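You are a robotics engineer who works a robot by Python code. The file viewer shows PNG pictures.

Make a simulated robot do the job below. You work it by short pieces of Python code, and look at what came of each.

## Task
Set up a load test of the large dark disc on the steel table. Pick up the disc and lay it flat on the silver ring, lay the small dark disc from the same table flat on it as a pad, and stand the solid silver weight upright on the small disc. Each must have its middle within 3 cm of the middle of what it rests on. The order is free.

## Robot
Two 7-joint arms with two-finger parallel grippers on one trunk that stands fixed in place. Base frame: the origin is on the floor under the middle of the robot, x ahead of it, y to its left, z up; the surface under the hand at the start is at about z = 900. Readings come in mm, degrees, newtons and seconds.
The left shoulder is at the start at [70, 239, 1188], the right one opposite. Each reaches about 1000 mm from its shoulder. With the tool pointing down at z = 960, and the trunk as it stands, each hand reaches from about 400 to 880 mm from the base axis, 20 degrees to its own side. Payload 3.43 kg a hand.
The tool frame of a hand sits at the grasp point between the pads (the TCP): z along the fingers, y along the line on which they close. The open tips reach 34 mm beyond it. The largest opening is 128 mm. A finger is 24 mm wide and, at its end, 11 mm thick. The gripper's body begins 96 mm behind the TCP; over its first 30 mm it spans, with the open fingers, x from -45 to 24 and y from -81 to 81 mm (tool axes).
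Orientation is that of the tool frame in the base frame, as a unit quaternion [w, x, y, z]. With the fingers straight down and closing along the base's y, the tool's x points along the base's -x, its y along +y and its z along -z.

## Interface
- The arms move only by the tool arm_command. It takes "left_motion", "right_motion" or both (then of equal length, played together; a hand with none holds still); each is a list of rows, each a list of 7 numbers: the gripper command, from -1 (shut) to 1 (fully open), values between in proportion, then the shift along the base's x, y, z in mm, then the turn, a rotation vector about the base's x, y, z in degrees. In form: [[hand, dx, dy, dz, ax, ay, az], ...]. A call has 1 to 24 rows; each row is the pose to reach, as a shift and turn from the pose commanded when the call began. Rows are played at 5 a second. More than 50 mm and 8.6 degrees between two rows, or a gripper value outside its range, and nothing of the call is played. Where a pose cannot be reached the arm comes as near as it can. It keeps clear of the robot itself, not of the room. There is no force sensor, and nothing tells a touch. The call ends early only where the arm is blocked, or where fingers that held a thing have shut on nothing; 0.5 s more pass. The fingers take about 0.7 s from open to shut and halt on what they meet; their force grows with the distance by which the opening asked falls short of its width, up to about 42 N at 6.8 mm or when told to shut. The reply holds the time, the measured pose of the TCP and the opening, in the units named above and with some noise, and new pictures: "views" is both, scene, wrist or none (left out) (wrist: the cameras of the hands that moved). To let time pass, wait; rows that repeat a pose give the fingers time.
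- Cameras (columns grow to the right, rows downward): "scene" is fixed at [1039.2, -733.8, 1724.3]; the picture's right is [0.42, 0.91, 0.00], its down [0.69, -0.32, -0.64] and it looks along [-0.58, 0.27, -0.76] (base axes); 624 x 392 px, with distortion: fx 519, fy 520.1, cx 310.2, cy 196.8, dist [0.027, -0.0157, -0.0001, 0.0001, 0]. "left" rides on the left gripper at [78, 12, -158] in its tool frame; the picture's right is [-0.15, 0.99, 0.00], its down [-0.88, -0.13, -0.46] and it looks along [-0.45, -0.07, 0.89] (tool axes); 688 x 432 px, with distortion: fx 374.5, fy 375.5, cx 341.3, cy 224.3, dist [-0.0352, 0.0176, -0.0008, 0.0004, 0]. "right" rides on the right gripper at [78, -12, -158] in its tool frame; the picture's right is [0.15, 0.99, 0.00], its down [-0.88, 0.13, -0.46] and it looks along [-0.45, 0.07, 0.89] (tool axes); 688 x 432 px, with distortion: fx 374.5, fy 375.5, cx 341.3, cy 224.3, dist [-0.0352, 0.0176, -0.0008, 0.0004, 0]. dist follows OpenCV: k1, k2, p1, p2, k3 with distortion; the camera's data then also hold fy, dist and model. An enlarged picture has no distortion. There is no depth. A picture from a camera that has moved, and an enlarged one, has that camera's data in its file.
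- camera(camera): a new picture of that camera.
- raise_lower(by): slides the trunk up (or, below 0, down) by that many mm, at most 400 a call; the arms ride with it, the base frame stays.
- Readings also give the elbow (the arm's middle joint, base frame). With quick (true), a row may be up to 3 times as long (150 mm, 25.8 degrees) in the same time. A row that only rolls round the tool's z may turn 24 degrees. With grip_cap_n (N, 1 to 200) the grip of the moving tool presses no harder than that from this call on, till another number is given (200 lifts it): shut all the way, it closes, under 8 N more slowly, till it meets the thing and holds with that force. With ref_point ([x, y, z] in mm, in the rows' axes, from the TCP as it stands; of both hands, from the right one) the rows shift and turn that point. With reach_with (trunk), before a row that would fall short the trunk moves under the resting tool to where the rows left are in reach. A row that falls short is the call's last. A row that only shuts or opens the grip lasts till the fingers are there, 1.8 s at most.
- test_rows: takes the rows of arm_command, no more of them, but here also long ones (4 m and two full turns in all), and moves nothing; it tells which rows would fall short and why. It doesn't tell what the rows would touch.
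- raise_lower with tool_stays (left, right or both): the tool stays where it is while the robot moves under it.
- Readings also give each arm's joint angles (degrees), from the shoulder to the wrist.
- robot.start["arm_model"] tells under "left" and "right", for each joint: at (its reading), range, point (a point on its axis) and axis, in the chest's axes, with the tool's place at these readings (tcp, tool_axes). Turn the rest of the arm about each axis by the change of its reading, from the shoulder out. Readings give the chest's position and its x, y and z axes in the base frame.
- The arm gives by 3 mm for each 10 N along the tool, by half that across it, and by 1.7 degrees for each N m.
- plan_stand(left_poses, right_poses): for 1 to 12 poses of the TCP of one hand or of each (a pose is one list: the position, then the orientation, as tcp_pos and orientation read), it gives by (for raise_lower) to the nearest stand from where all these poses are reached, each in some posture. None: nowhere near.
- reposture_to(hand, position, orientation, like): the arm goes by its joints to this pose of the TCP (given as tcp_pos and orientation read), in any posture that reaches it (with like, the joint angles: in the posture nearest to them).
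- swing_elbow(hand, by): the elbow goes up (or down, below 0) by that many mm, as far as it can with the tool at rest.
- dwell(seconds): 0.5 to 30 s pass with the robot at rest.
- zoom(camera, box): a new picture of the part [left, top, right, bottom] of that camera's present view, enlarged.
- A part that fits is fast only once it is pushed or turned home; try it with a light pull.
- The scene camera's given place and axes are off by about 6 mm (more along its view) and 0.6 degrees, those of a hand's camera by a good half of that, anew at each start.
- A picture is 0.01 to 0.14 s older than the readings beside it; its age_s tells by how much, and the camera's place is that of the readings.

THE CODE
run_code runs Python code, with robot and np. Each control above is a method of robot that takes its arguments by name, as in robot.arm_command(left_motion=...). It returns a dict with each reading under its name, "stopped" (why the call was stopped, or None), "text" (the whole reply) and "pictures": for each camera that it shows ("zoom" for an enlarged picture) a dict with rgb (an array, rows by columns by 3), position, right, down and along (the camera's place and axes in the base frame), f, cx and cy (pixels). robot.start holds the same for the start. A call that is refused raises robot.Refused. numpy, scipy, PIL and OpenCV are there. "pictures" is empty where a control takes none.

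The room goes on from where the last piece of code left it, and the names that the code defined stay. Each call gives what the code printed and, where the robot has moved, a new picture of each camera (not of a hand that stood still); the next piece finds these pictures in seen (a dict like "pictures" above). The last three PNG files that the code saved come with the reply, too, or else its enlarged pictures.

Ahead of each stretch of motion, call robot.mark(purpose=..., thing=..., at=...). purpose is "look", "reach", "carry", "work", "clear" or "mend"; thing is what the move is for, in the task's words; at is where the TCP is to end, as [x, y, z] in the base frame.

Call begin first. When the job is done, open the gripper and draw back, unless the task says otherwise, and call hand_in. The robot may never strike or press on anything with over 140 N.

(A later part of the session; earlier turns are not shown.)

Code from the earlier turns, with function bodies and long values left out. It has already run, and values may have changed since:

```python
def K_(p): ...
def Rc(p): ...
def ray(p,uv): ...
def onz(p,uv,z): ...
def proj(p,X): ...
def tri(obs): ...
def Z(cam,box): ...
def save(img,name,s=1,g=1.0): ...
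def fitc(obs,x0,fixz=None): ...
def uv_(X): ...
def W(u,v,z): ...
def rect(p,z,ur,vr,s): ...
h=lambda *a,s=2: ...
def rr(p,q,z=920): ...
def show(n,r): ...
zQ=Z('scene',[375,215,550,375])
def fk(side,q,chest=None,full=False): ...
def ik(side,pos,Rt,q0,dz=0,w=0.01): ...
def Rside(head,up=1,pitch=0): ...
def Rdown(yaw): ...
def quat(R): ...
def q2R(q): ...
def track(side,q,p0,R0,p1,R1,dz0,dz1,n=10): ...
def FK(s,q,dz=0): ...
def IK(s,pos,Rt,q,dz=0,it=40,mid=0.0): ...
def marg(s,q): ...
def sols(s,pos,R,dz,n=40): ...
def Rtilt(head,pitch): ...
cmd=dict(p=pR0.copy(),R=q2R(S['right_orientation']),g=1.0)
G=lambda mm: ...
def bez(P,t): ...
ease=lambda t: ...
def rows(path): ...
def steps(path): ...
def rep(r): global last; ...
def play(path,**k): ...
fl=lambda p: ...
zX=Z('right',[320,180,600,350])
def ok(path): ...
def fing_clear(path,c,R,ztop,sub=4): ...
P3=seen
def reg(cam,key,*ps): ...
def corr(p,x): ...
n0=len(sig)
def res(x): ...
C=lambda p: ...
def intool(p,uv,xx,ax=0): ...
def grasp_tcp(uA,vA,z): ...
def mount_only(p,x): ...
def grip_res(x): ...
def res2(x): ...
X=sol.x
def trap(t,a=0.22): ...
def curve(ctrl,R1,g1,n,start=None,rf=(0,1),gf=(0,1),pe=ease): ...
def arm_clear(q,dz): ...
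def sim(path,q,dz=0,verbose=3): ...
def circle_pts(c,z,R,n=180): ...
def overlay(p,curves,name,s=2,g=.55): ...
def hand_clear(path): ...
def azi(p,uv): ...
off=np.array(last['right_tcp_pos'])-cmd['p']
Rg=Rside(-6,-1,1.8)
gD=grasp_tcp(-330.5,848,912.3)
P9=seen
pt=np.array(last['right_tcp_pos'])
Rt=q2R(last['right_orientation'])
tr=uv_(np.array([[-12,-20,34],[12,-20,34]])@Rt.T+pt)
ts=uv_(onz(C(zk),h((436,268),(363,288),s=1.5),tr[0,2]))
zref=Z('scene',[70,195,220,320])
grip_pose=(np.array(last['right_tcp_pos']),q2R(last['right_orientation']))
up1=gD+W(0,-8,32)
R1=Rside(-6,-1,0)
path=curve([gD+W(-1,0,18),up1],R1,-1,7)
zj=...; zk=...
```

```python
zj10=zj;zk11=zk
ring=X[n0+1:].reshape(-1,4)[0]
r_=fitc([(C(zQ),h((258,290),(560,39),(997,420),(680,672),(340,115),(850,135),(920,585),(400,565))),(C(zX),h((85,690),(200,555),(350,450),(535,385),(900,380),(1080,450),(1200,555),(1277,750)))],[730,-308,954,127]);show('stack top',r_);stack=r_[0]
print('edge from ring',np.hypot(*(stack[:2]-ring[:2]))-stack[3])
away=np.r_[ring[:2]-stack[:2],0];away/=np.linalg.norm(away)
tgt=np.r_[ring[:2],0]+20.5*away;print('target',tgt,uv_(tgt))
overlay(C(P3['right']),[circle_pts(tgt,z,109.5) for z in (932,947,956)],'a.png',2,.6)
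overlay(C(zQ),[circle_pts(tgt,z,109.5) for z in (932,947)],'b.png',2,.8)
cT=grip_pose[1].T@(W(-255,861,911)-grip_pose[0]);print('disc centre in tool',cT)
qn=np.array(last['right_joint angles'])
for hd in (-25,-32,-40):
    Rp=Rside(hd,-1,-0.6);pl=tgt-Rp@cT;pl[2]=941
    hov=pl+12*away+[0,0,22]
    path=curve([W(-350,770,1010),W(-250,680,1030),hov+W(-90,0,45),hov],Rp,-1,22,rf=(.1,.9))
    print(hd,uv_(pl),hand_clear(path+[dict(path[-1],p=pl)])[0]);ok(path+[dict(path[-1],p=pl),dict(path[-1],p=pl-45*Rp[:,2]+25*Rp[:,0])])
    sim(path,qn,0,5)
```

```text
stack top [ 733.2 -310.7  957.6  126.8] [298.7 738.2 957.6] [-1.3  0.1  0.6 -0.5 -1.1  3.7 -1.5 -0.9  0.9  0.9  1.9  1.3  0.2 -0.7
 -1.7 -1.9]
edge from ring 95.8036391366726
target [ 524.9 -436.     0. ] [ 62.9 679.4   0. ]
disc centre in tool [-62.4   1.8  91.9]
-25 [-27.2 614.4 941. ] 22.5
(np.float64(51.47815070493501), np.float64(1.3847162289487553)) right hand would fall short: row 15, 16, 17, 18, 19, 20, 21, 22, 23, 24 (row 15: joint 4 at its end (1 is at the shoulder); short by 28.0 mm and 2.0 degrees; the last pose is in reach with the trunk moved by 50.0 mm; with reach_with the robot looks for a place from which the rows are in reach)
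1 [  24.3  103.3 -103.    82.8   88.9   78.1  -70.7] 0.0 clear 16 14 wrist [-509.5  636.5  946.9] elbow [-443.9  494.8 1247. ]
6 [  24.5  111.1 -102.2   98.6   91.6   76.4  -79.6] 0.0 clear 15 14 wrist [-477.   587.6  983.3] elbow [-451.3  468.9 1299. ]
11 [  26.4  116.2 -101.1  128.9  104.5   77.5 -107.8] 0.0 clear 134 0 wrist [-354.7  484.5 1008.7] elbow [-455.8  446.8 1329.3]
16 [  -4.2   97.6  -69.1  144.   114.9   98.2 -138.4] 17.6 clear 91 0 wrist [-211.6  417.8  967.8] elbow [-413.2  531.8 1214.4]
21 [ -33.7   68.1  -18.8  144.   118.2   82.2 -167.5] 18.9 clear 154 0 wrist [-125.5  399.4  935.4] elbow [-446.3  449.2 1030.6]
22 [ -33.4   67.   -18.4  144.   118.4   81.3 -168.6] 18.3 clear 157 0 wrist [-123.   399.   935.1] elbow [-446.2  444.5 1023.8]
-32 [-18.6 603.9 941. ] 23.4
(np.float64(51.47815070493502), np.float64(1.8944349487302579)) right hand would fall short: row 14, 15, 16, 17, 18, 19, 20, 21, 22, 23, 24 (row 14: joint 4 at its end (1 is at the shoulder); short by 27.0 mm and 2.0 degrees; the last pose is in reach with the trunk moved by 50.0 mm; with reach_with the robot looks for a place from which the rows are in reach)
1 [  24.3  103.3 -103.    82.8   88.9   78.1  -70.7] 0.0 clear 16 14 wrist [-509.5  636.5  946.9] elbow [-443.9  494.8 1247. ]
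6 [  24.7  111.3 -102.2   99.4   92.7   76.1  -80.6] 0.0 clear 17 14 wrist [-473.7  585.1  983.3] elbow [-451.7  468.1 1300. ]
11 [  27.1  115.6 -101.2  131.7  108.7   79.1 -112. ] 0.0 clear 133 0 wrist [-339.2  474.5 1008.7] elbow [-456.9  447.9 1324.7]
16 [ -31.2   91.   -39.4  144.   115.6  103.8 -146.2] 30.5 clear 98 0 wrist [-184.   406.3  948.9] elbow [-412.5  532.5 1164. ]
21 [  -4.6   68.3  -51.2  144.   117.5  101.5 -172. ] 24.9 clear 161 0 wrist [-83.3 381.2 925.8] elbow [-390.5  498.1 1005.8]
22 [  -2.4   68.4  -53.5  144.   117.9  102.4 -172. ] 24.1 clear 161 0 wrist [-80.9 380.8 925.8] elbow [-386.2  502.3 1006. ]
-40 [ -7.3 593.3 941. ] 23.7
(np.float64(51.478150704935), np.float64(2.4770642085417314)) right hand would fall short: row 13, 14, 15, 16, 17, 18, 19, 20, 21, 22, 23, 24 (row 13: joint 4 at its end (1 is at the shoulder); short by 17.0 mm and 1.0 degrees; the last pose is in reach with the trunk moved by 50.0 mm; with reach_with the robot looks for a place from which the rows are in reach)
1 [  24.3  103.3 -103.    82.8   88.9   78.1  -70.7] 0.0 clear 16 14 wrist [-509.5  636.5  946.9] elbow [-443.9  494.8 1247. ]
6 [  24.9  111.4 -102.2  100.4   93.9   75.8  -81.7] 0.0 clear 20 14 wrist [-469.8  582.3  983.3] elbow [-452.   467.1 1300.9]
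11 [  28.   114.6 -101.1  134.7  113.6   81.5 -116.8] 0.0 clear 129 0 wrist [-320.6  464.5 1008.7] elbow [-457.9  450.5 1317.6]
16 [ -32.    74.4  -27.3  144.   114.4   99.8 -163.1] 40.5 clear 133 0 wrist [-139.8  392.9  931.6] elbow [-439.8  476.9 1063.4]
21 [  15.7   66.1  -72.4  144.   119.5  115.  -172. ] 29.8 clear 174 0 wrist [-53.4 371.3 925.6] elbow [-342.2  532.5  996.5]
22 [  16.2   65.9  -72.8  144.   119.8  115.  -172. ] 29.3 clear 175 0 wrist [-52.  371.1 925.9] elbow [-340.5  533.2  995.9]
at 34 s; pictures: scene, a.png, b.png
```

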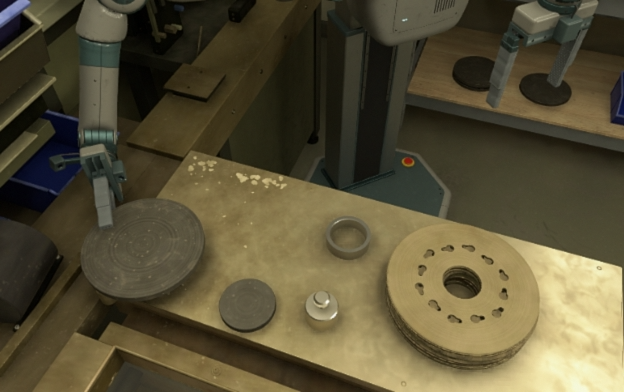

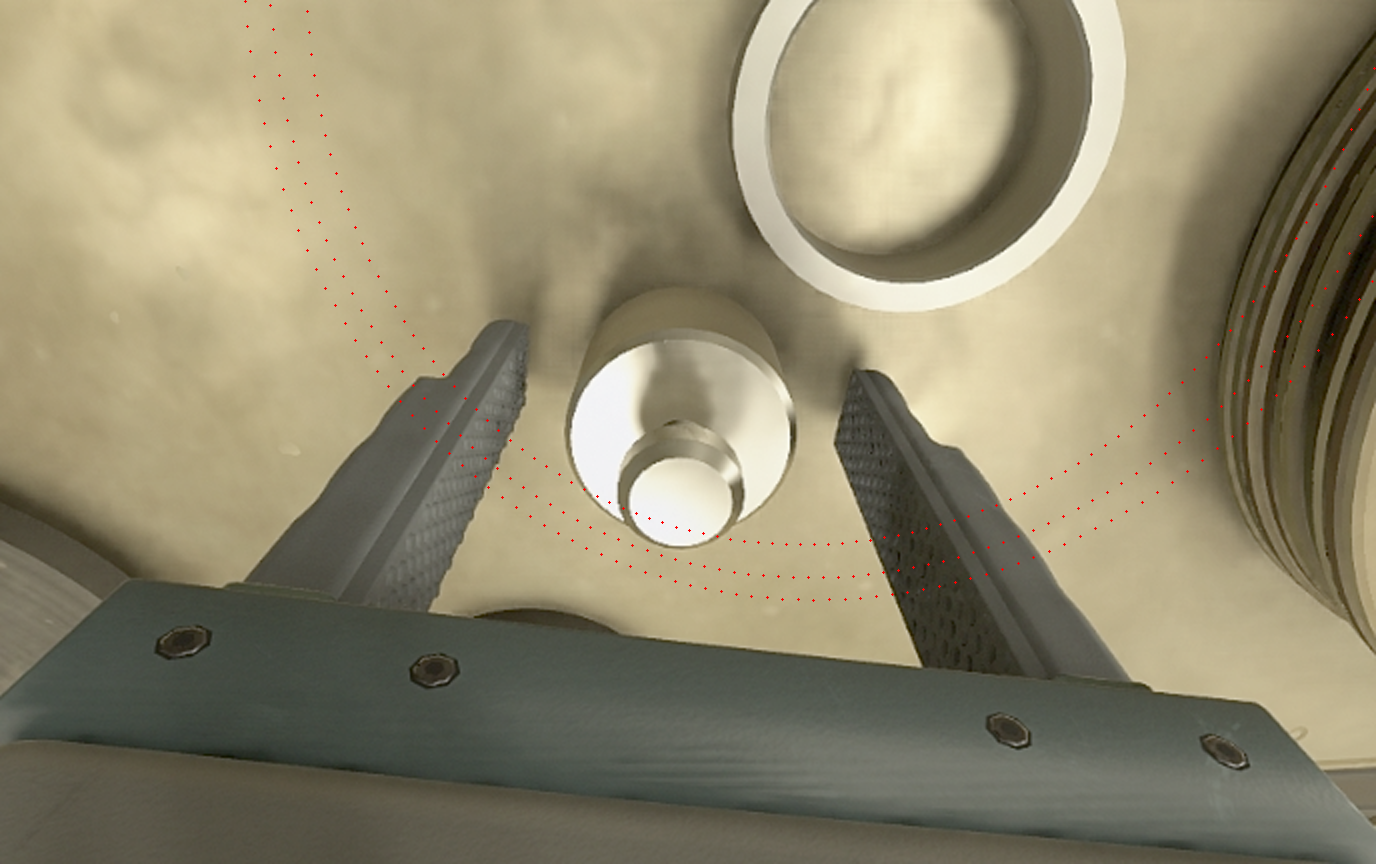

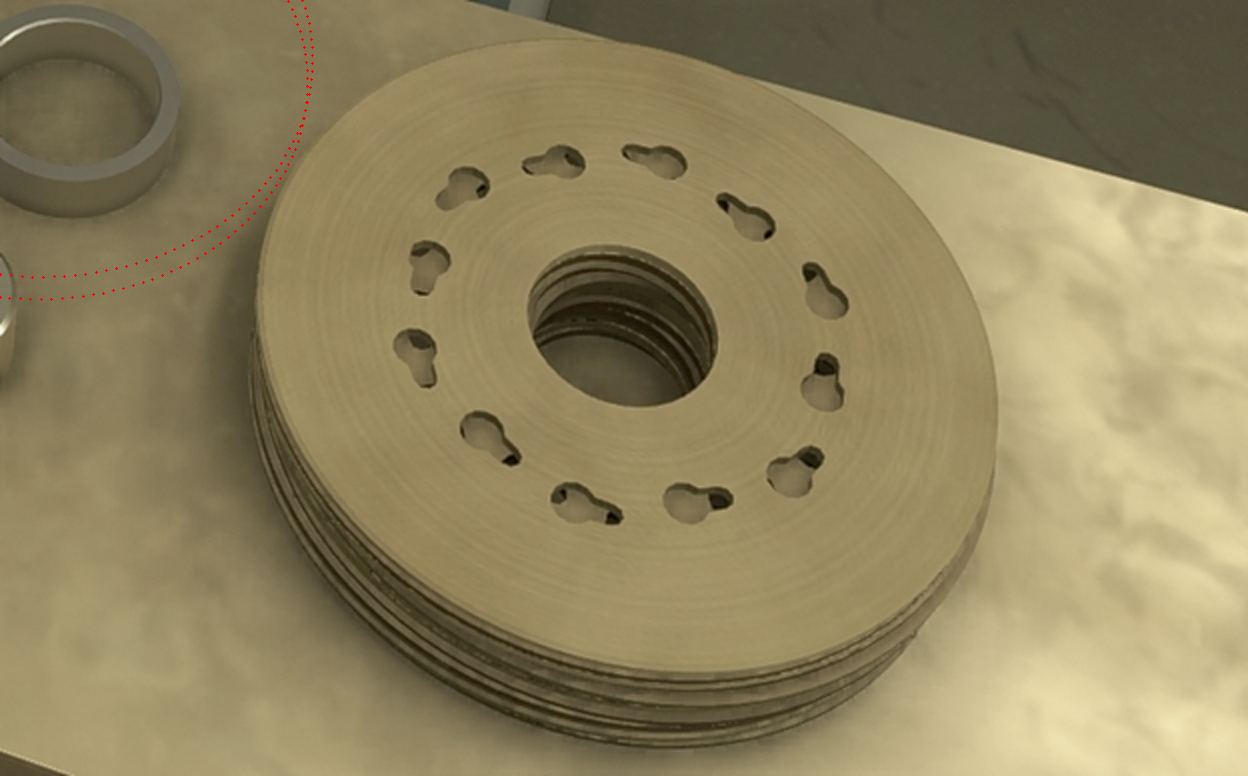

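```python
Rm=Rside(-14,-1,-0.5);mid=W(-230,690,1000)
p1=curve([W(-358,780,975),W(-330,720,1000),mid],Rm,-1,10,rf=(.2,1))
print(hand_clear(p1)[[0,2]]);q1,_=sim(p1,qn,0,2);ok(p1)
for DZ in (100,140):
  for hd in (-24,-28):
    print('---',DZ,hd)
    q2,_=sim([dict(p1[-1],dz=d) for d in np.linspace(0,DZ,6)],q1,0,0)
    Rp=Rside(hd,-1,-0.6);pl=tgt-Rp@cT;pl[2]=939
    hov=pl+12*away+[0,0,22]
    p2=curve([W(-160,620,1000),hov+W(-40,0,15),hov],Rp,-1,12,start=p1[-1],rf=(0,.8))
    p2+=[dict(p2[-1],p=pl),dict(p2[-1],p=pl-35*Rp[:,2]+35*Rp[:,0])]
    print(hand_clear(p1+p2)[0]);sim(p2,q2,DZ,4)
```

```text
[27.  36.4]
1 [  24.2  103.5 -103.1   83.2   89.    78.2  -70.9] 0.0 clear 15 14 wrist [-509.4  634.3  947.8] elbow [-444.3  494.1 1248.7]
3 [  24.   107.1 -103.7   90.1   89.3   79.   -74.4] 0.0 clear 8 14 wrist [-502.6  608.   963.6] elbow [-448.3  482.7 1273. ]
5 [  24.1  112.2 -104.2  103.    91.9   79.   -83. ] 0.0 clear 29 14 wrist [-471.6  561.2  983. ] elbow [-452.1  464.4 1306.6]
7 [  24.8  115.2 -103.3  116.9   96.4   78.2  -94.8] 0.0 clear 81 14 wrist [-416.2  516.9  995.3] elbow [-453.6  452.3 1325.2]
9 [  25.8  114.7 -101.4  126.5  102.3   77.8 -106.1] 0.0 clear 129 0 wrist [-361.1  491.1  997.9] elbow [-454.6  453.5 1320.8]
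10 [  26.   114.4 -100.9  128.   103.4   77.8 -108.1] 0.1 clear 128 0 wrist [-351.6  487.7  998. ] elbow [-454.7  454.7 1318.5]
(np.float64(31.537723050999425), np.float64(1.2845487864234801)) every row is in reach
--- 100 -24
19.2
1 [  25.8   99.7 -107.4  118.6  103.5   86.4 -111.1] 0.1 clear 98 0 wrist [-346.3  483.   997.9] elbow [-441.   502.3 1322.1]
5 [  27.1   91.1 -107.3  131.1  110.3   95.4 -130.9] 0.0 clear 94 0 wrist [-251.9  422.2  989.2] elbow [-421.6  523.8 1263.6]
9 [  30.1   76.2 -103.9  134.2  118.1  104.4 -147.2] 0.0 clear 118 0 wrist [-146.4  393.7  966. ] elbow [-366.3  550.3 1169.8]
13 [  30.8   69.9 -102.7  129.5  120.2  105.  -148.6] 0.0 clear 141 0 wrist [-112.9  395.7  936.5] elbow [-336.8  555.7 1133.1]
14 [  26.6   73.2 -105.6  130.7  115.2  107.6 -145.1] 0.0 clear 130 0 wrist [-158.1  375.5  936.1] elbow [-360.1  545.9 1147.2]
--- 100 -28
21.2
1 [  25.8   99.7 -107.4  118.7  103.6   86.4 -111.2] 0.1 clear 98 0 wrist [-345.9  482.7  997.9] elbow [-441.   502.4 1321.9]
5 [  27.3   90.  -107.3  132.2  112.1   97.6 -132.7] 0.0 clear 93 0 wrist [-242.5  416.6  989.2] elbow [-418.6  526.1 1256.5]
9 [  30.4   73.1 -103.3  135.2  120.3  109.8 -150.3] 0.0 clear 129 0 wrist [-126.7  382.5  966. ] elbow [-352.4  553.2 1151.4]
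13 [  31.1   66.9 -102.2  130.3  122.4  110.2 -151.4] 0.0 clear 152 0 wrist [-92.6 384.1 936.5] elbow [-321.5  556.8 1115.9]
14 [  26.8   69.8 -105.2  132.   117.1  113.2 -148.6] 0.0 clear 142 0 wrist [-136.3  360.9  936.1] elbow [-345.2  546.9 1126.4]
--- 140 -24
19.2
1 [  25.2   94.1 -109.3  113.5  104.    89.4 -110.7] 0.1 clear 96 0 wrist [-346.3  483.   997.9] elbow [-430.2  516.  1323.9]
5 [  26.1   85.9 -108.7  125.4  110.3   97.8 -129.2] 0.0 clear 96 0 wrist [-251.9  422.2  989.2] elbow [-407.6  532.3 1268.6]
9 [  28.8   72.3 -105.1  127.9  117.8  105.3 -143.9] 0.0 clear 126 0 wrist [-146.4  393.7  966. ] elbow [-352.2  550.2 1184.1]
13 [  29.5   66.4 -103.9  123.   120.   105.4 -144.8] 0.0 clear 150 0 wrist [-112.9  395.7  936.5] elbow [-323.1  552.7 1149.9]
14 [  25.5   69.3 -106.4  124.1  115.7  108.2 -141.6] 0.0 clear 138 0 wrist [-158.1  375.5  936.1] elbow [-346.1  543.7 1161.4]
--- 140 -28
21.2
1 [  25.3   94.1 -109.3  113.6  104.2   89.4 -110.7] 0.1 clear 96 0 wrist [-345.9  482.7  997.9] elbow [-430.2  516.  1323.8]
5 [  26.3   84.9 -108.6  126.4  112.1   99.8 -130.8] 0.0 clear 96 0 wrist [-242.5  416.6  989.2] elbow [-404.4  533.9 1262.1]
9 [  28.9   69.5 -104.4  128.9  120.2  110.2 -146.6] 0.0 clear 137 0 wrist [-126.7  382.5  966. ] elbow [-339.4  551.4 1167.7]
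13 [  29.5   63.6 -103.1  123.7  122.4  110.1 -147.4] 0.0 clear 164 0 wrist [-92.6 384.1 936.5] elbow [-309.2  552.3 1134.5]
14 [  25.5   66.2 -105.8  125.3  117.9  113.3 -144.7] 0.0 clear 152 0 wrist [-136.3  360.9  936.1] elbow [-332.4  543.  1143. ]
at 34 s; pictures: scene
```

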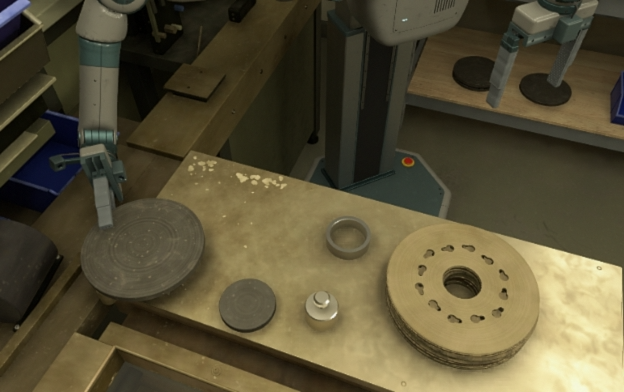

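```python
p1=curve([W(-355,770,968),W(-325,705,1000),mid],Rm,-1,11,rf=(.2,1))
print(hand_clear(p1)[[0,2]],sim(p1,qn,0,0)[1])
Rp=Rside(-24,-1,-0.6);pl=tgt-Rp@cT;pl[2]=939
if ok(p1):
    robot.mark(purpose='carry',thing='large dark disc',at=fl(pl))
    r=play(p1)
    if not r['stopped']:
        r=robot.raise_lower(by=90,tool_stays='right');rep(r);print(r['text'])
        zj=Z('right',[230,70,470,330]);save(zj['rgb'],'a.png',1.5,.4)
```

```text
[24.5 36.4] 11.80785824096455
(np.float64(27.808482463026138), np.float64(1.1677716240213536)) every row is in reach
t 37.0 stop None tcp [324.7, -649.0, 999.1] cmd [ 325.3 -650.5 1000. ] rot err [0.3 0.  0.3] gap 21.8 
  q [24.7, 114.8, -100.7, 128.8, 102.8, 78.8, -107.8] elbow [1.4, -642.6, 1324.6] chest [4.3, -4.4, 1186.8]
t 39.4 stop None tcp [325.0, -649.7, 998.2] cmd [ 325.3 -650.5 1000. ] rot err [ 0.3  0.1 -0. ] gap 21.8 
  q [24.4, 114.6, -100.4, 129.0, 103.4, 79.2, -108.5] elbow [5.2, -642.3, 1320.1] chest [4.3, -4.5, 1186.8]
time_s: 39.4
left_tcp_pos: [519.0, -65.6, 1170.1]
left_orientation: [-0.001, -0.001, 1.0, 0.0]
left_finger_gap: 127.9
left_joint angles: [105.8, 7.2, -75.7, 92.4, -73.1, 105.0, -90.5]
left_elbow: [481.3, 261.8, 1312.7]
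right_tcp_pos: [325.0, -649.7, 998.2]
right_orientation: [-0.438, 0.433, -0.557, 0.558]
right_finger_gap: 21.8
right_joint angles: [24.4, 114.6, -100.4, 129.0, 103.4, 79.2, -108.5]
right_elbow: [5.2, -642.3, 1320.1]
right hand out of reach, approached as far as the arm can: row 1
trunk travel left (down, up): [-668.0, 272.0]
chest position: [4.3, -4.5, 1186.8]
chest axes: [[1.0, 0.0, -0.0033], [0.0, 1.0, 0.0035], [0.0033, -0.0035, 1.0]]
at 39 s; pictures: scene, right, left, a.png
```

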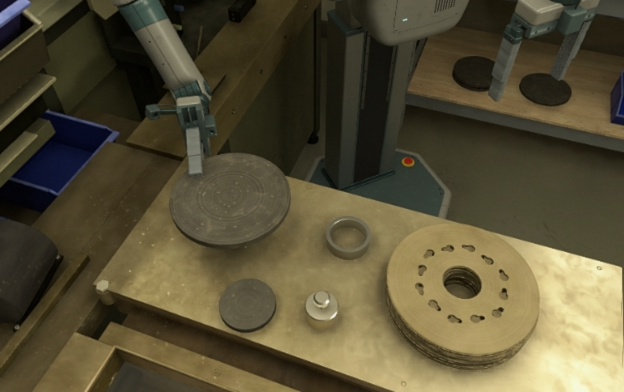

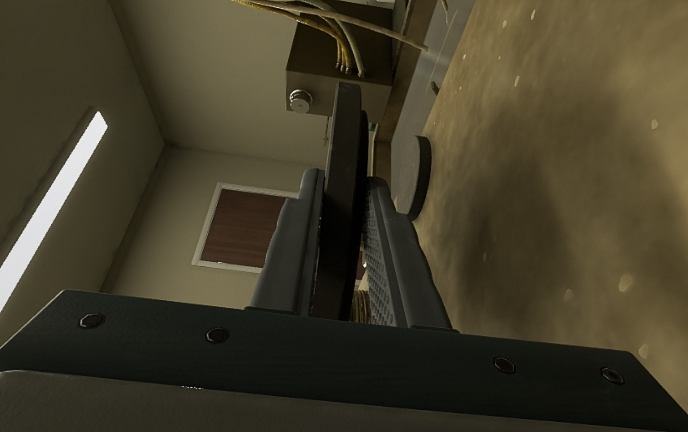

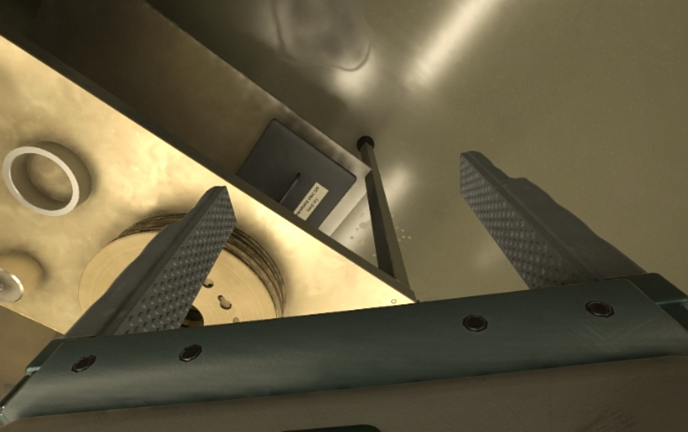

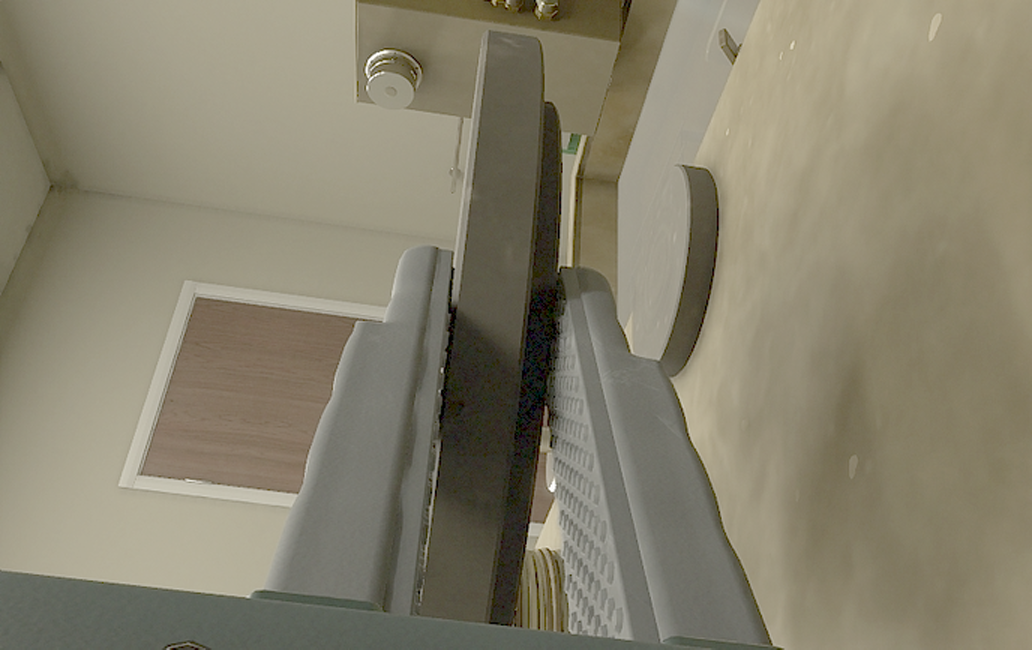

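```python
qn=np.array(last['right_joint angles'])
for uu,vv in ((-150,680),(-110,690),(-80,700)):
    m2=W(uu,vv,990)
    p=curve([m2],Rside(-20,-1,-.6),-1,7);print(uu,vv,'disc at',uv_(m2+p[-1]['R']@cT));ok(p);sim(p,qn,0,7)
ok([dict(cmd,p=cmd['p']+[0,0,-15])])
```

```text
-150 680 disc at [-54.6 736.9 989.2]
(np.float64(17.290227508408876), np.float64(1.0990535739732532)) every row is in reach
1 [  24.6  113.9  -99.7  128.6  104.4   78.6 -109.1] 0.1 clear 126 0 wrist [-345.8  486.4  997.3] elbow [-451.8  459.3 1317.4]
7 [  27.8  105.6  -94.2  138.3  118.5   82.3 -129.3] 0.1 clear 105 0 wrist [-249.8  466.1  987.5] elbow [-446.7  488.  1261.7]
-110 690 disc at [-14.6 746.9 989.2]
(np.float64(25.627883505884398), np.float64(1.0990535739732532)) every row is in reach
1 [  24.7  113.8  -99.4  128.8  104.6   78.4 -109.4] 0.1 clear 125 0 wrist [-343.6  486.9  997.4] elbow [-451.7  459.7 1316.7]
7 [  29.5  101.4  -89.2  139.3  124.3   81.  -136.2] 0.1 clear 100 0 wrist [-209.8  476.1  987.6] elbow [-439.2  502.6 1234.7]
-80 700 disc at [ 15.4 756.9 989.2]
(np.float64(32.06576966916371), np.float64(1.0990535739732532)) every row is in reach
1 [  24.7  113.7  -99.2  128.9  104.9   78.2 -109.6] 0.2 clear 125 0 wrist [-341.9  487.5  997.4] elbow [-451.7  460.1 1316.2]
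7 [  31.    97.8  -85.5  139.1  128.8   80.1 -141.2] 0.1 clear 95 0 wrist [-179.8  486.1  987.6] elbow [-430.9  514.4 1212.5]
(np.float64(15.0), np.float64(0.0)) every row is in reach
at 39 s; pictures: scene
```

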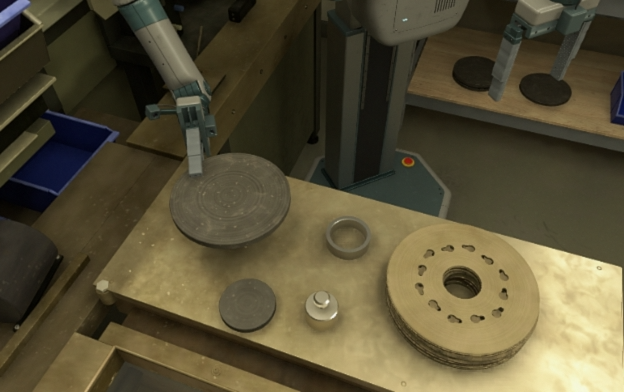

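```python
m2=W(-160,678,988)
p=curve([m2],Rside(-19,-1,-.6),-1,6)
if ok(p):
    robot.mark(purpose='carry',thing='large dark disc',at=fl(pl))
    r=play(p)
    if not r['stopped']:
        c0=r['chest position'][2]
        r=robot.raise_lower(by=80);cmd['p']=cmd['p']+[0,0,round(r['chest position'][2]-c0)];rep(r)
        hov=pl+9*away+[0,0,16]
        p2=curve([W(-100,625,1050),hov+W(-12,0,50),hov],Rp,-1,12,rf=(0,.8))
        print(hand_clear(p2)[0]);sim(p2,np.array(r['right_joint angles']),80,4)
        ok(p2+[dict(p2[-1],p=pl-[0,0,10]),dict(p2[-1],p=pl-35*Rp[:,2]+35*Rp[:,0])])
```

```text
(np.float64(17.340019286651756), np.float64(1.0685895866339192)) every row is in reach
t 41.2 stop None tcp [363.6, -591.3, 985.6] cmd [ 366.3 -592.6  988. ] rot err [0.3 0.3 0.1] gap 21.8 
  q [26.9, 107.0, -96.3, 138.2, 115.2, 82.8, -126.8] elbow [25.1, -659.1, 1269.0] chest [4.6, -4.3, 1186.8]
t 43.3 stop None tcp [364.4, -591.3, 1065.8] cmd [ 366.3 -592.6 1064. ] rot err [ 0.3 -0.1 -0.2] gap 21.8 
  q [26.1, 107.1, -95.4, 138.7, 115.6, 83.3, -127.0] elbow [27.1, -659.0, 1350.1] chest [4.6, -3.1, 1262.3]
27.4
1 [  26.2  105.5  -95.2  137.4  116.    83.2 -127.6] 0.2 clear 105 0 wrist [-259.2  462.4 1060.6] elbow [-445.5  489.5 1341.6]
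5 [  26.7   92.9  -95.6  143.2  119.    94.2 -143.5] 0.0 clear 92 0 wrist [-191.3  417.7 1033.9] elbow [-421.8  524.4 1257.3]
9 [  26.5   77.4  -95.5  138.7  119.8  102.6 -152.4] 0.0 clear 118 0 wrist [-130.2  394.5  975.4] elbow [-372.6  547.4 1155.1]
12 [  26.    74.2  -95.7  135.4  119.5  103.1 -151.9] 0.0 clear 130 0 wrist [-121.6  393.5  952.5] elbow [-361.1  548.2 1134.4]
(np.float64(50.4248921775608), np.float64(0.6677350427350566)) right hand would fall short: row 5, 6 (row 5: joint 4 at its end (1 is at the shoulder); short by 12.0 mm and 1.0 degrees; another posture of the arm reaches the last pose; with reach_with the robot looks for a place from which the rows are in reach)
at 43 s; pictures: scene, right, left
```

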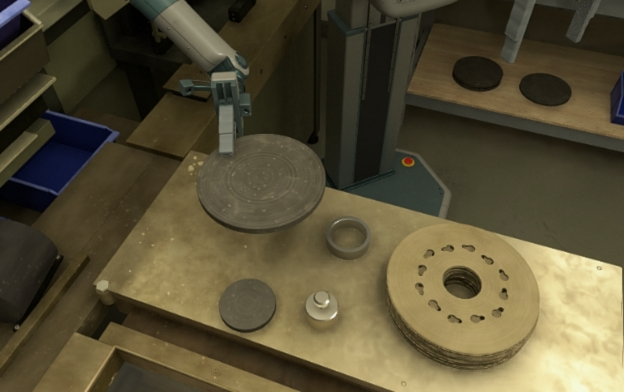

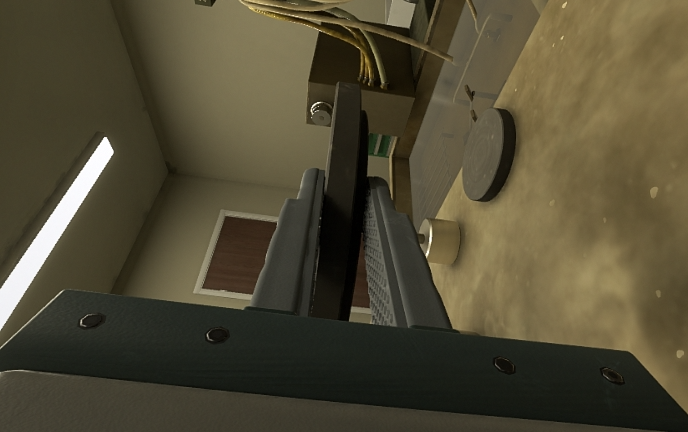

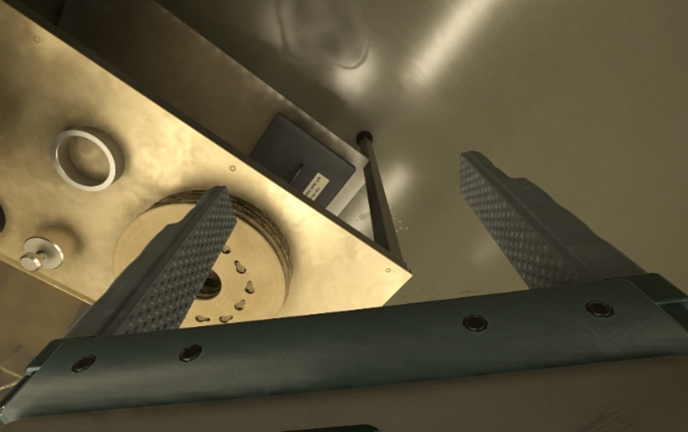

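```python
PL1=seen['left'];zringL=Z('left',[0,100,260,265]);zringS=Z('scene',[290,200,410,275])
cmd['p'][2]=1068
p2=curve([W(-115,655,1022),hov+W(-14,6,36),hov],Rp,-1,12,rf=(0,.8))
print(hand_clear(p2)[0])
if ok(p2+[dict(p2[-1],p=pl-[0,0,10]),dict(p2[-1],p=pl-35*Rp[:,2]+35*Rp[:,0])]):
    robot.mark(purpose='carry',thing='large dark disc',at=fl(pl))
    r=play(p2)
    zk=Z('scene',[260,170,420,290]);zl2=Z('left',[0,70,290,252]);zj=Z('right',[230,70,470,330]);reg('scene',None,zk,zringS);reg('left',11,zl2,zringL,PL1);reg('right',10,zj)
    overlay(C(zk),[circle_pts(tgt+9*away,last['right_tcp_pos'][2]+9,109.5),circle_pts(ring,925.4,42.8)],'a.png',2,.7)
    overlay(C(zl2),[circle_pts(tgt+9*away,last['right_tcp_pos'][2]+9,109.5),circle_pts(stack,957.6,126.8)],'b.png',2,.7)
    save(zj['rgb'],'c.png',1.5,.5)
```

```text
19.4
(np.float64(50.4248921775608), np.float64(0.6677350427350566)) every row is in reach
t 46.4 stop None tcp [405.7, -458.5, 953.0] cmd [ 407.9 -460.2  955. ] rot err [ 0.1  0.3 -0.1] gap 21.8 
  q [24.8, 74.5, -95.0, 136.8, 118.7, 103.6, -153.0] elbow [128.5, -643.5, 1131.4] chest [4.6, -3.7, 1263.2]
at 46 s; pictures: scene, right, a.png, b.png, c.png
```

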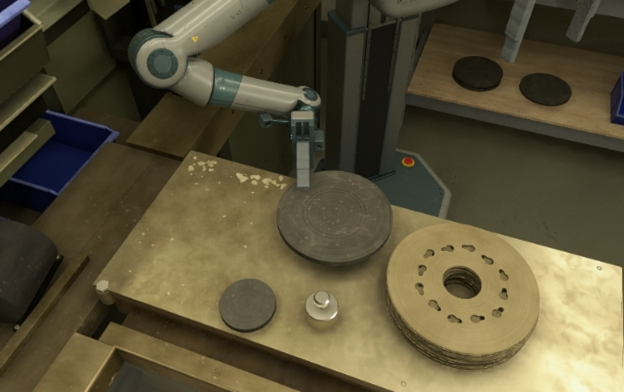

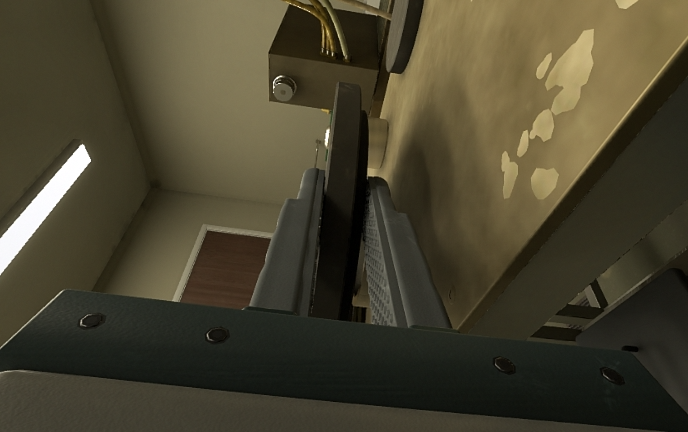

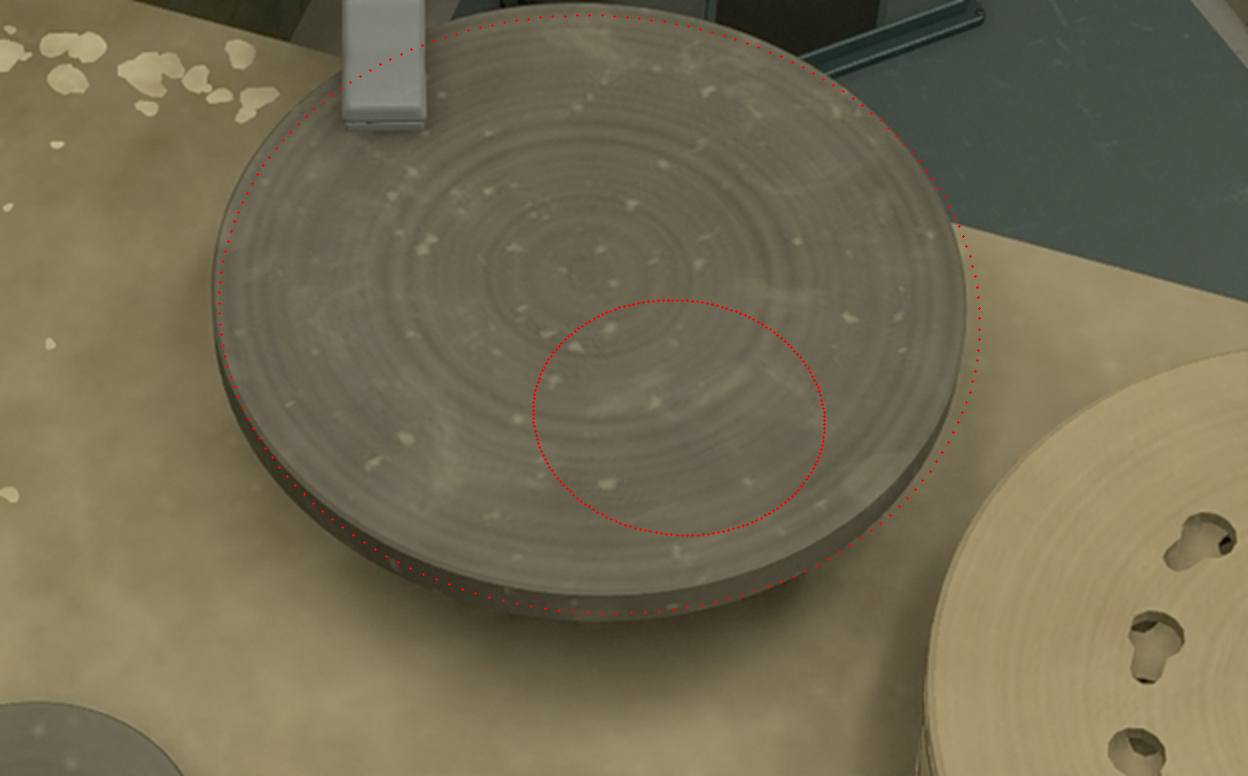

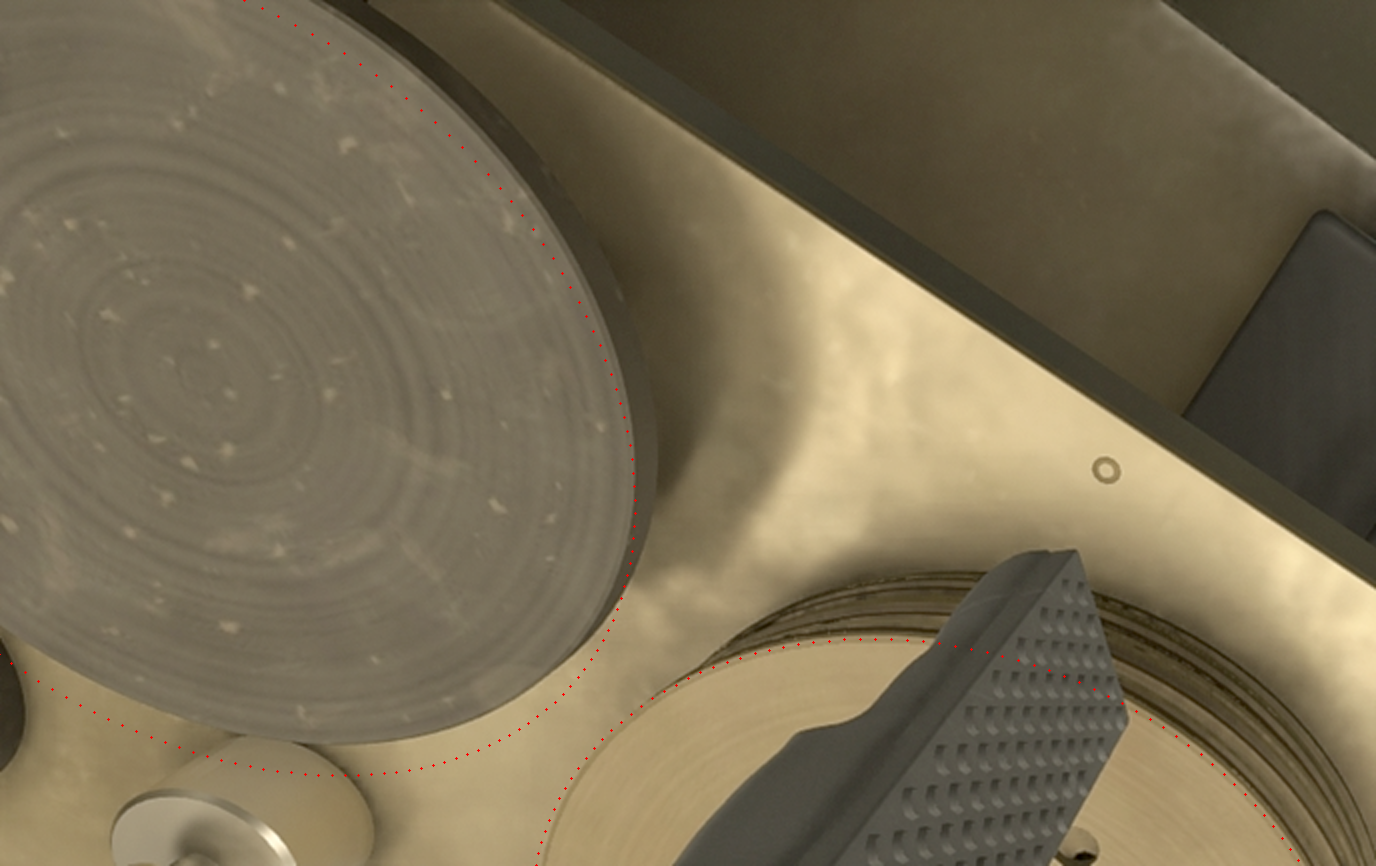

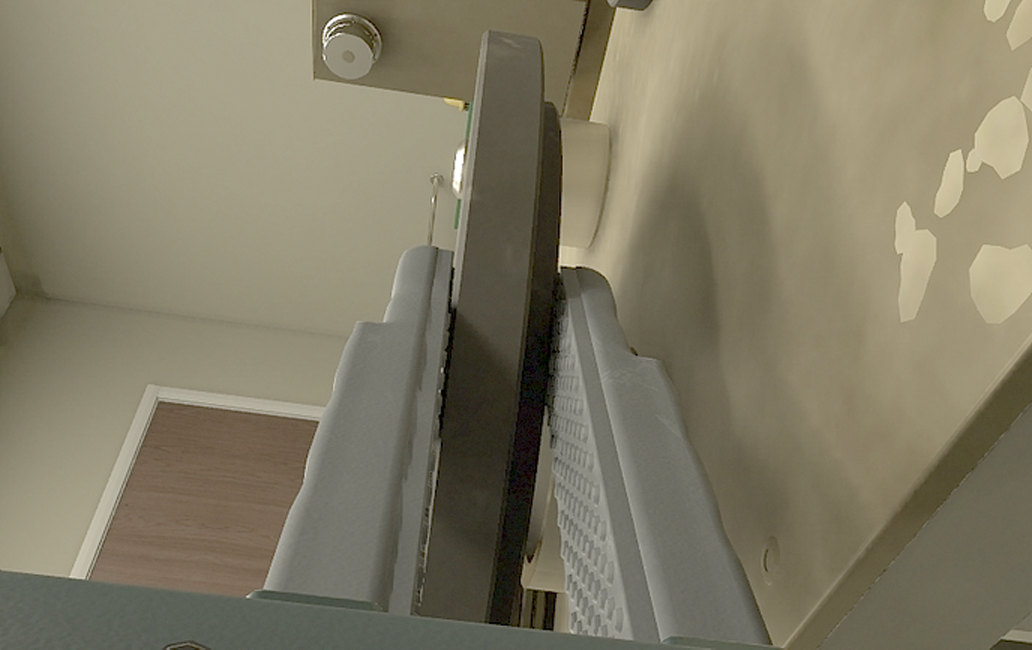

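```python
pairs=[((613,283),(230,394)),((600,249),(213,344)),((632,204),(249,290)),((663,163),(289,243)),((709,91),(347,145)),((797,241),(446,395)),((850,318),(496,505)),((607,484),(229,627)),((405,438),(9,524)),((413,172),(71,225)),((928,235),(600,427)),((749,482),(375,660)),((514,247),(108,315))]
Pts=[]
for a,b in pairs:
    Y,e=tri([(C(zk),h(*a)),(C(zl2),h(*b))]);Pts.append(uv_(Y));print(uv_(Y),round(e[0],1))
Pts=np.array(Pts);co=np.linalg.lstsq(np.c_[Pts[:,0]-55,Pts[:,1]-675,np.ones(len(Pts))],Pts[:,2],rcond=None)[0];print('slope deg',np.degrees(co[:2]),'z',co[2])
dS=h((211,290),(966,295),(580,3),(610,596),(300,103),(870,110),(880,510),(340,510));dL=h((635,470),(345,744),(330,5),(500,155),(600,320),(560,662),(100,688))
show('disc',fitc([(C(zk),dS),(C(zl2),dL)],[520,-440,962,109]))
show('disc scene',fitc([(C(zk),dS)],[520,-440,962,109],fixz=co[2]));show('disc left',fitc([(C(zl2),dL)],[520,-440,962,109],fixz=co[2]))
overlay(C(zringL),[circle_pts(ring,925.4,42.8,60)],'a.png',2,.8);overlay(C(zringS),[circle_pts(ring,925.4,42.8,60)],'b.png',2,.8)
```

```text
[ 57.  670.8 959.6] 0.3
[ 49.4 660.  959.5] 0.3
[ 52.7 640.3 959.5] 0.1
[ 56.8 622.2 959.7] 0.5
[ 61.  589.6 959.7] 0.2
[102.7 637.2 959.7] 0.3
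[124.7 659.2 959.6] 0.1
[ 77.5 739.  959.6] 0.1
[ 19.7 743.7 959.5] 0.3
[ -2.5 653.8 956.1] 10.9
[138.3 621.5 959.5] 0.5
[114.  724.7 959.7] 0.0
[ 25.5 668.3 959.8] 0.2
slope deg [0.7 0.1] z 959.2217967131156
disc [ 509.4 -439.3  958.7  109.7] [ 49.6 670.8 958.7] [ 0.4 -0.6  0.4 -0.1  0.  -0.5  2.7 -1.4  0.2 -0.8  0.6 -0.3 -0.6 -0.7
  0.6]
disc scene [ 510.1 -439.3  959.2  109.8] [ 50.1 671.3 959.2] [ 0.6 -1.   0.5 -0.4  0.3 -0.8  2.2 -1.4]
disc left [ 508.5 -439.5  959.2  110. ] [ 48.8 670.4 959.2] [ 0.7 -0.5  0.1 -0.3 -0.3 -0.   0.3]
at 46 s; pictures: a.png, b.png
```

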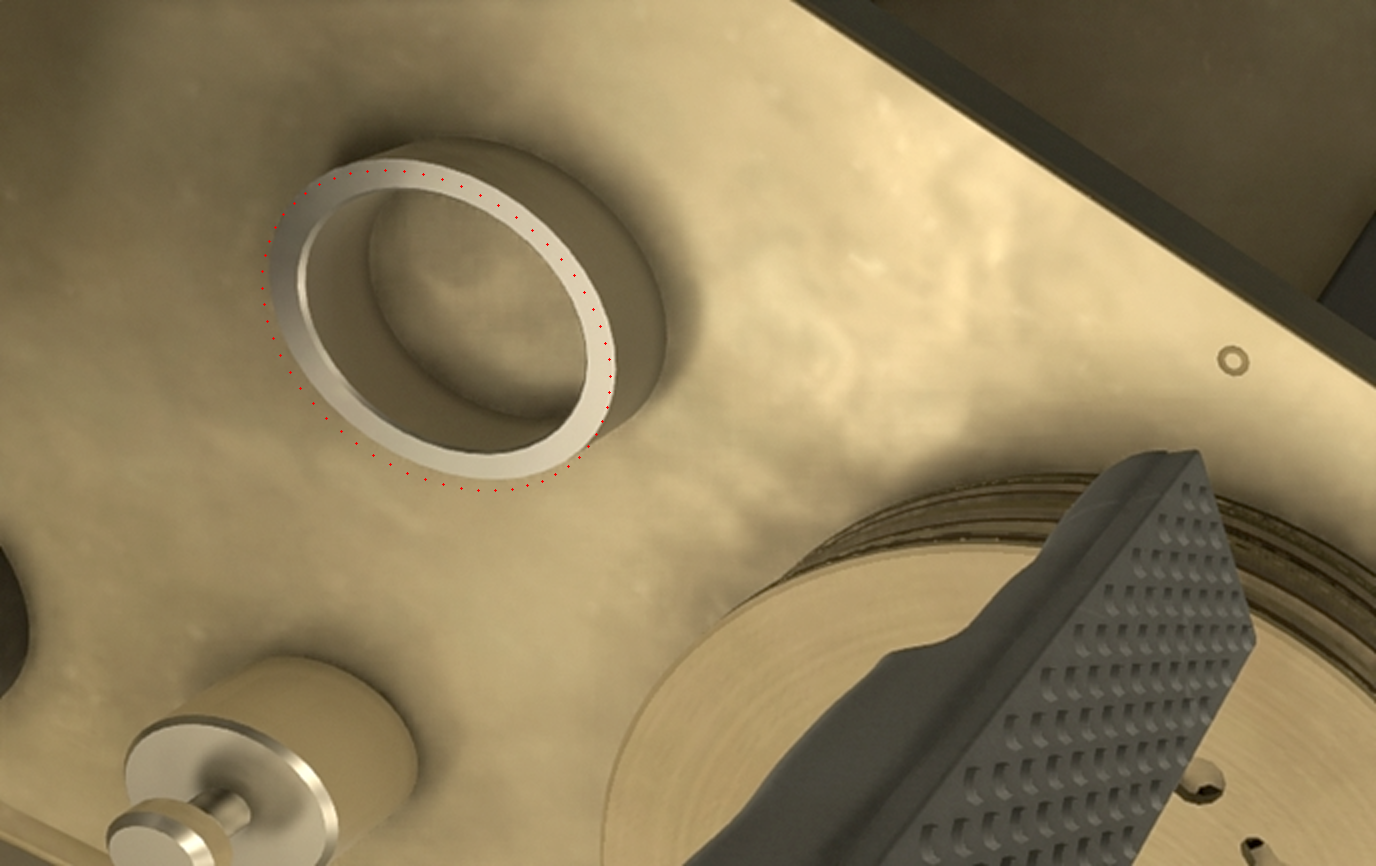

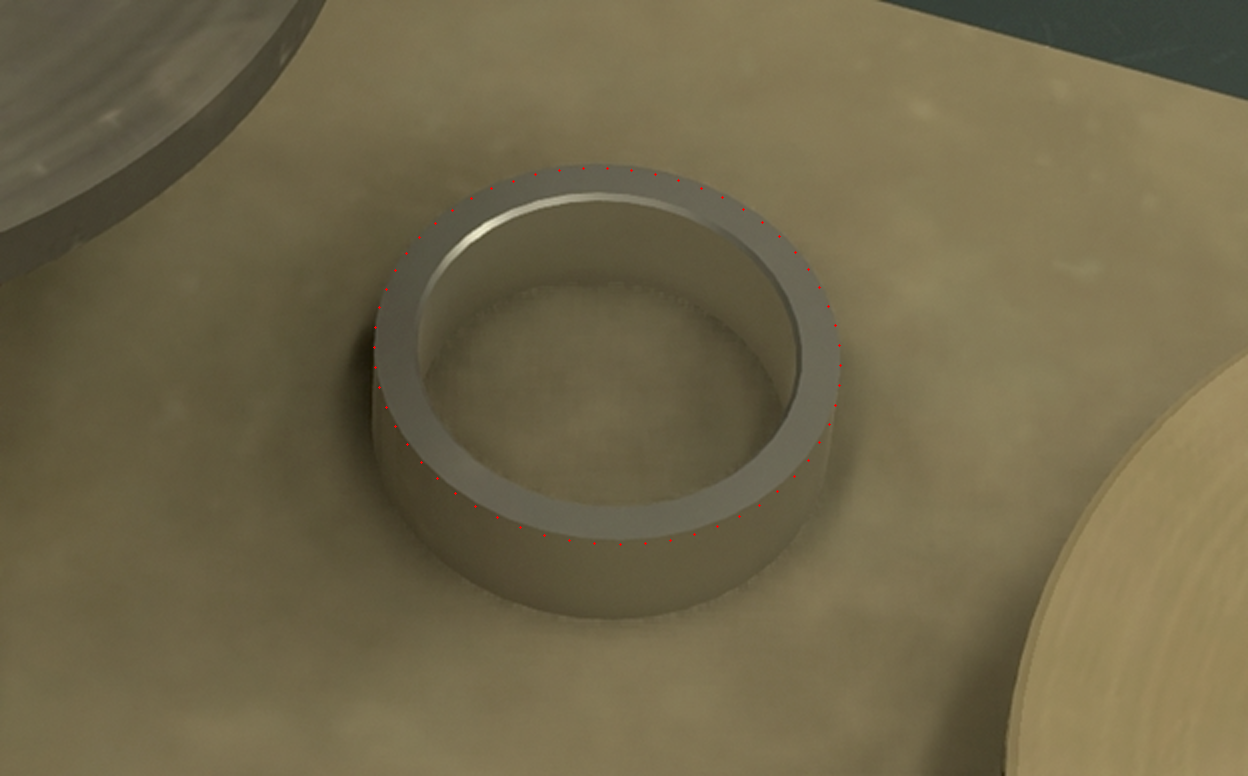

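```python
rg=fitc([(C(zringS),h((375,345),(840,355),(600,164),(612,540))),(C(zringL),h((268,275),(616,372),(390,159),(490,479)))],ring);show('ring',rg);rg=rg[0]
st=fitc([(C(zQ),h((258,290),(560,39),(997,420),(680,672),(340,115),(920,585),(400,565))),(C(zringL),h((601,830),(640,710),(730,612),(830,562),(980,543)))],stack);show('stack',st);st=st[0]
print('stack edge from ring',np.hypot(*(st[:2]-rg[:2]))-st[3])
dnow=np.array([509.4,-439.3,0]);want=np.r_[rg[:2],0]+19.5*away
dzz=959.6-22-rg[2];print(want-dnow,dzz)
pl=cmd['p']+(want-dnow)-[0,0,dzz+2.5]
p3=curve([np.r_[pl[:2],cmd['p'][2]-3],pl+[0,0,7],pl+[0,0,3],pl],Rp,-1,8)
print(hand_clear(p3)[0])
if ok(p3):
    robot.mark(purpose='carry',thing='large dark disc',at=fl(pl))
    r=play(p3)
    zk12,zl12=zk,zl2
    zk=Z('scene',[260,170,420,290]);zl2=Z('left',[0,70,290,252]);zj=Z('right',[230,70,470,330]);reg('scene',None,zk);reg('left',11,zl2);reg('right',10,zj)
    save(zk['rgb'],'a.png',2,.7);save(zl2['rgb'],'b.png',2,.7);save(zj['rgb'],'c.png',1.5,.5)
```

```text
ring [ 540.4 -424.   923.3   42.9] [ 82.3 681.9 923.3] [-0.  -0.   0.1  0.1  0.1  0.1 -0.1 -0.1]
stack [ 732.5 -309.2  956.2  126.5] [299.3 736.6 956.2] [-0.2  0.2  0.6  0.4 -0.4 -1.1  0.3  0.2 -0.4  0.1  0.5 -0.3]
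stack edge from ring 97.30853787648017
[14.3  5.3  0. ] 14.262211146325853
20.6
(np.float64(5.362167271845991), np.float64(1.0247464741218296e-14)) every row is in reach
t 48.1 stop None tcp [420.1, -453.9, 935.8] cmd [ 422.2 -454.9  938.2] rot err [ 0.1  0.1 -0. ] gap 21.8 
  q [25.3, 71.7, -94.0, 133.6, 119.8, 103.0, -153.0] elbow [141.5, -636.5, 1114.2] chest [4.8, -3.7, 1263.3]
at 48 s; pictures: scene, right, a.png, b.png, c.png
```

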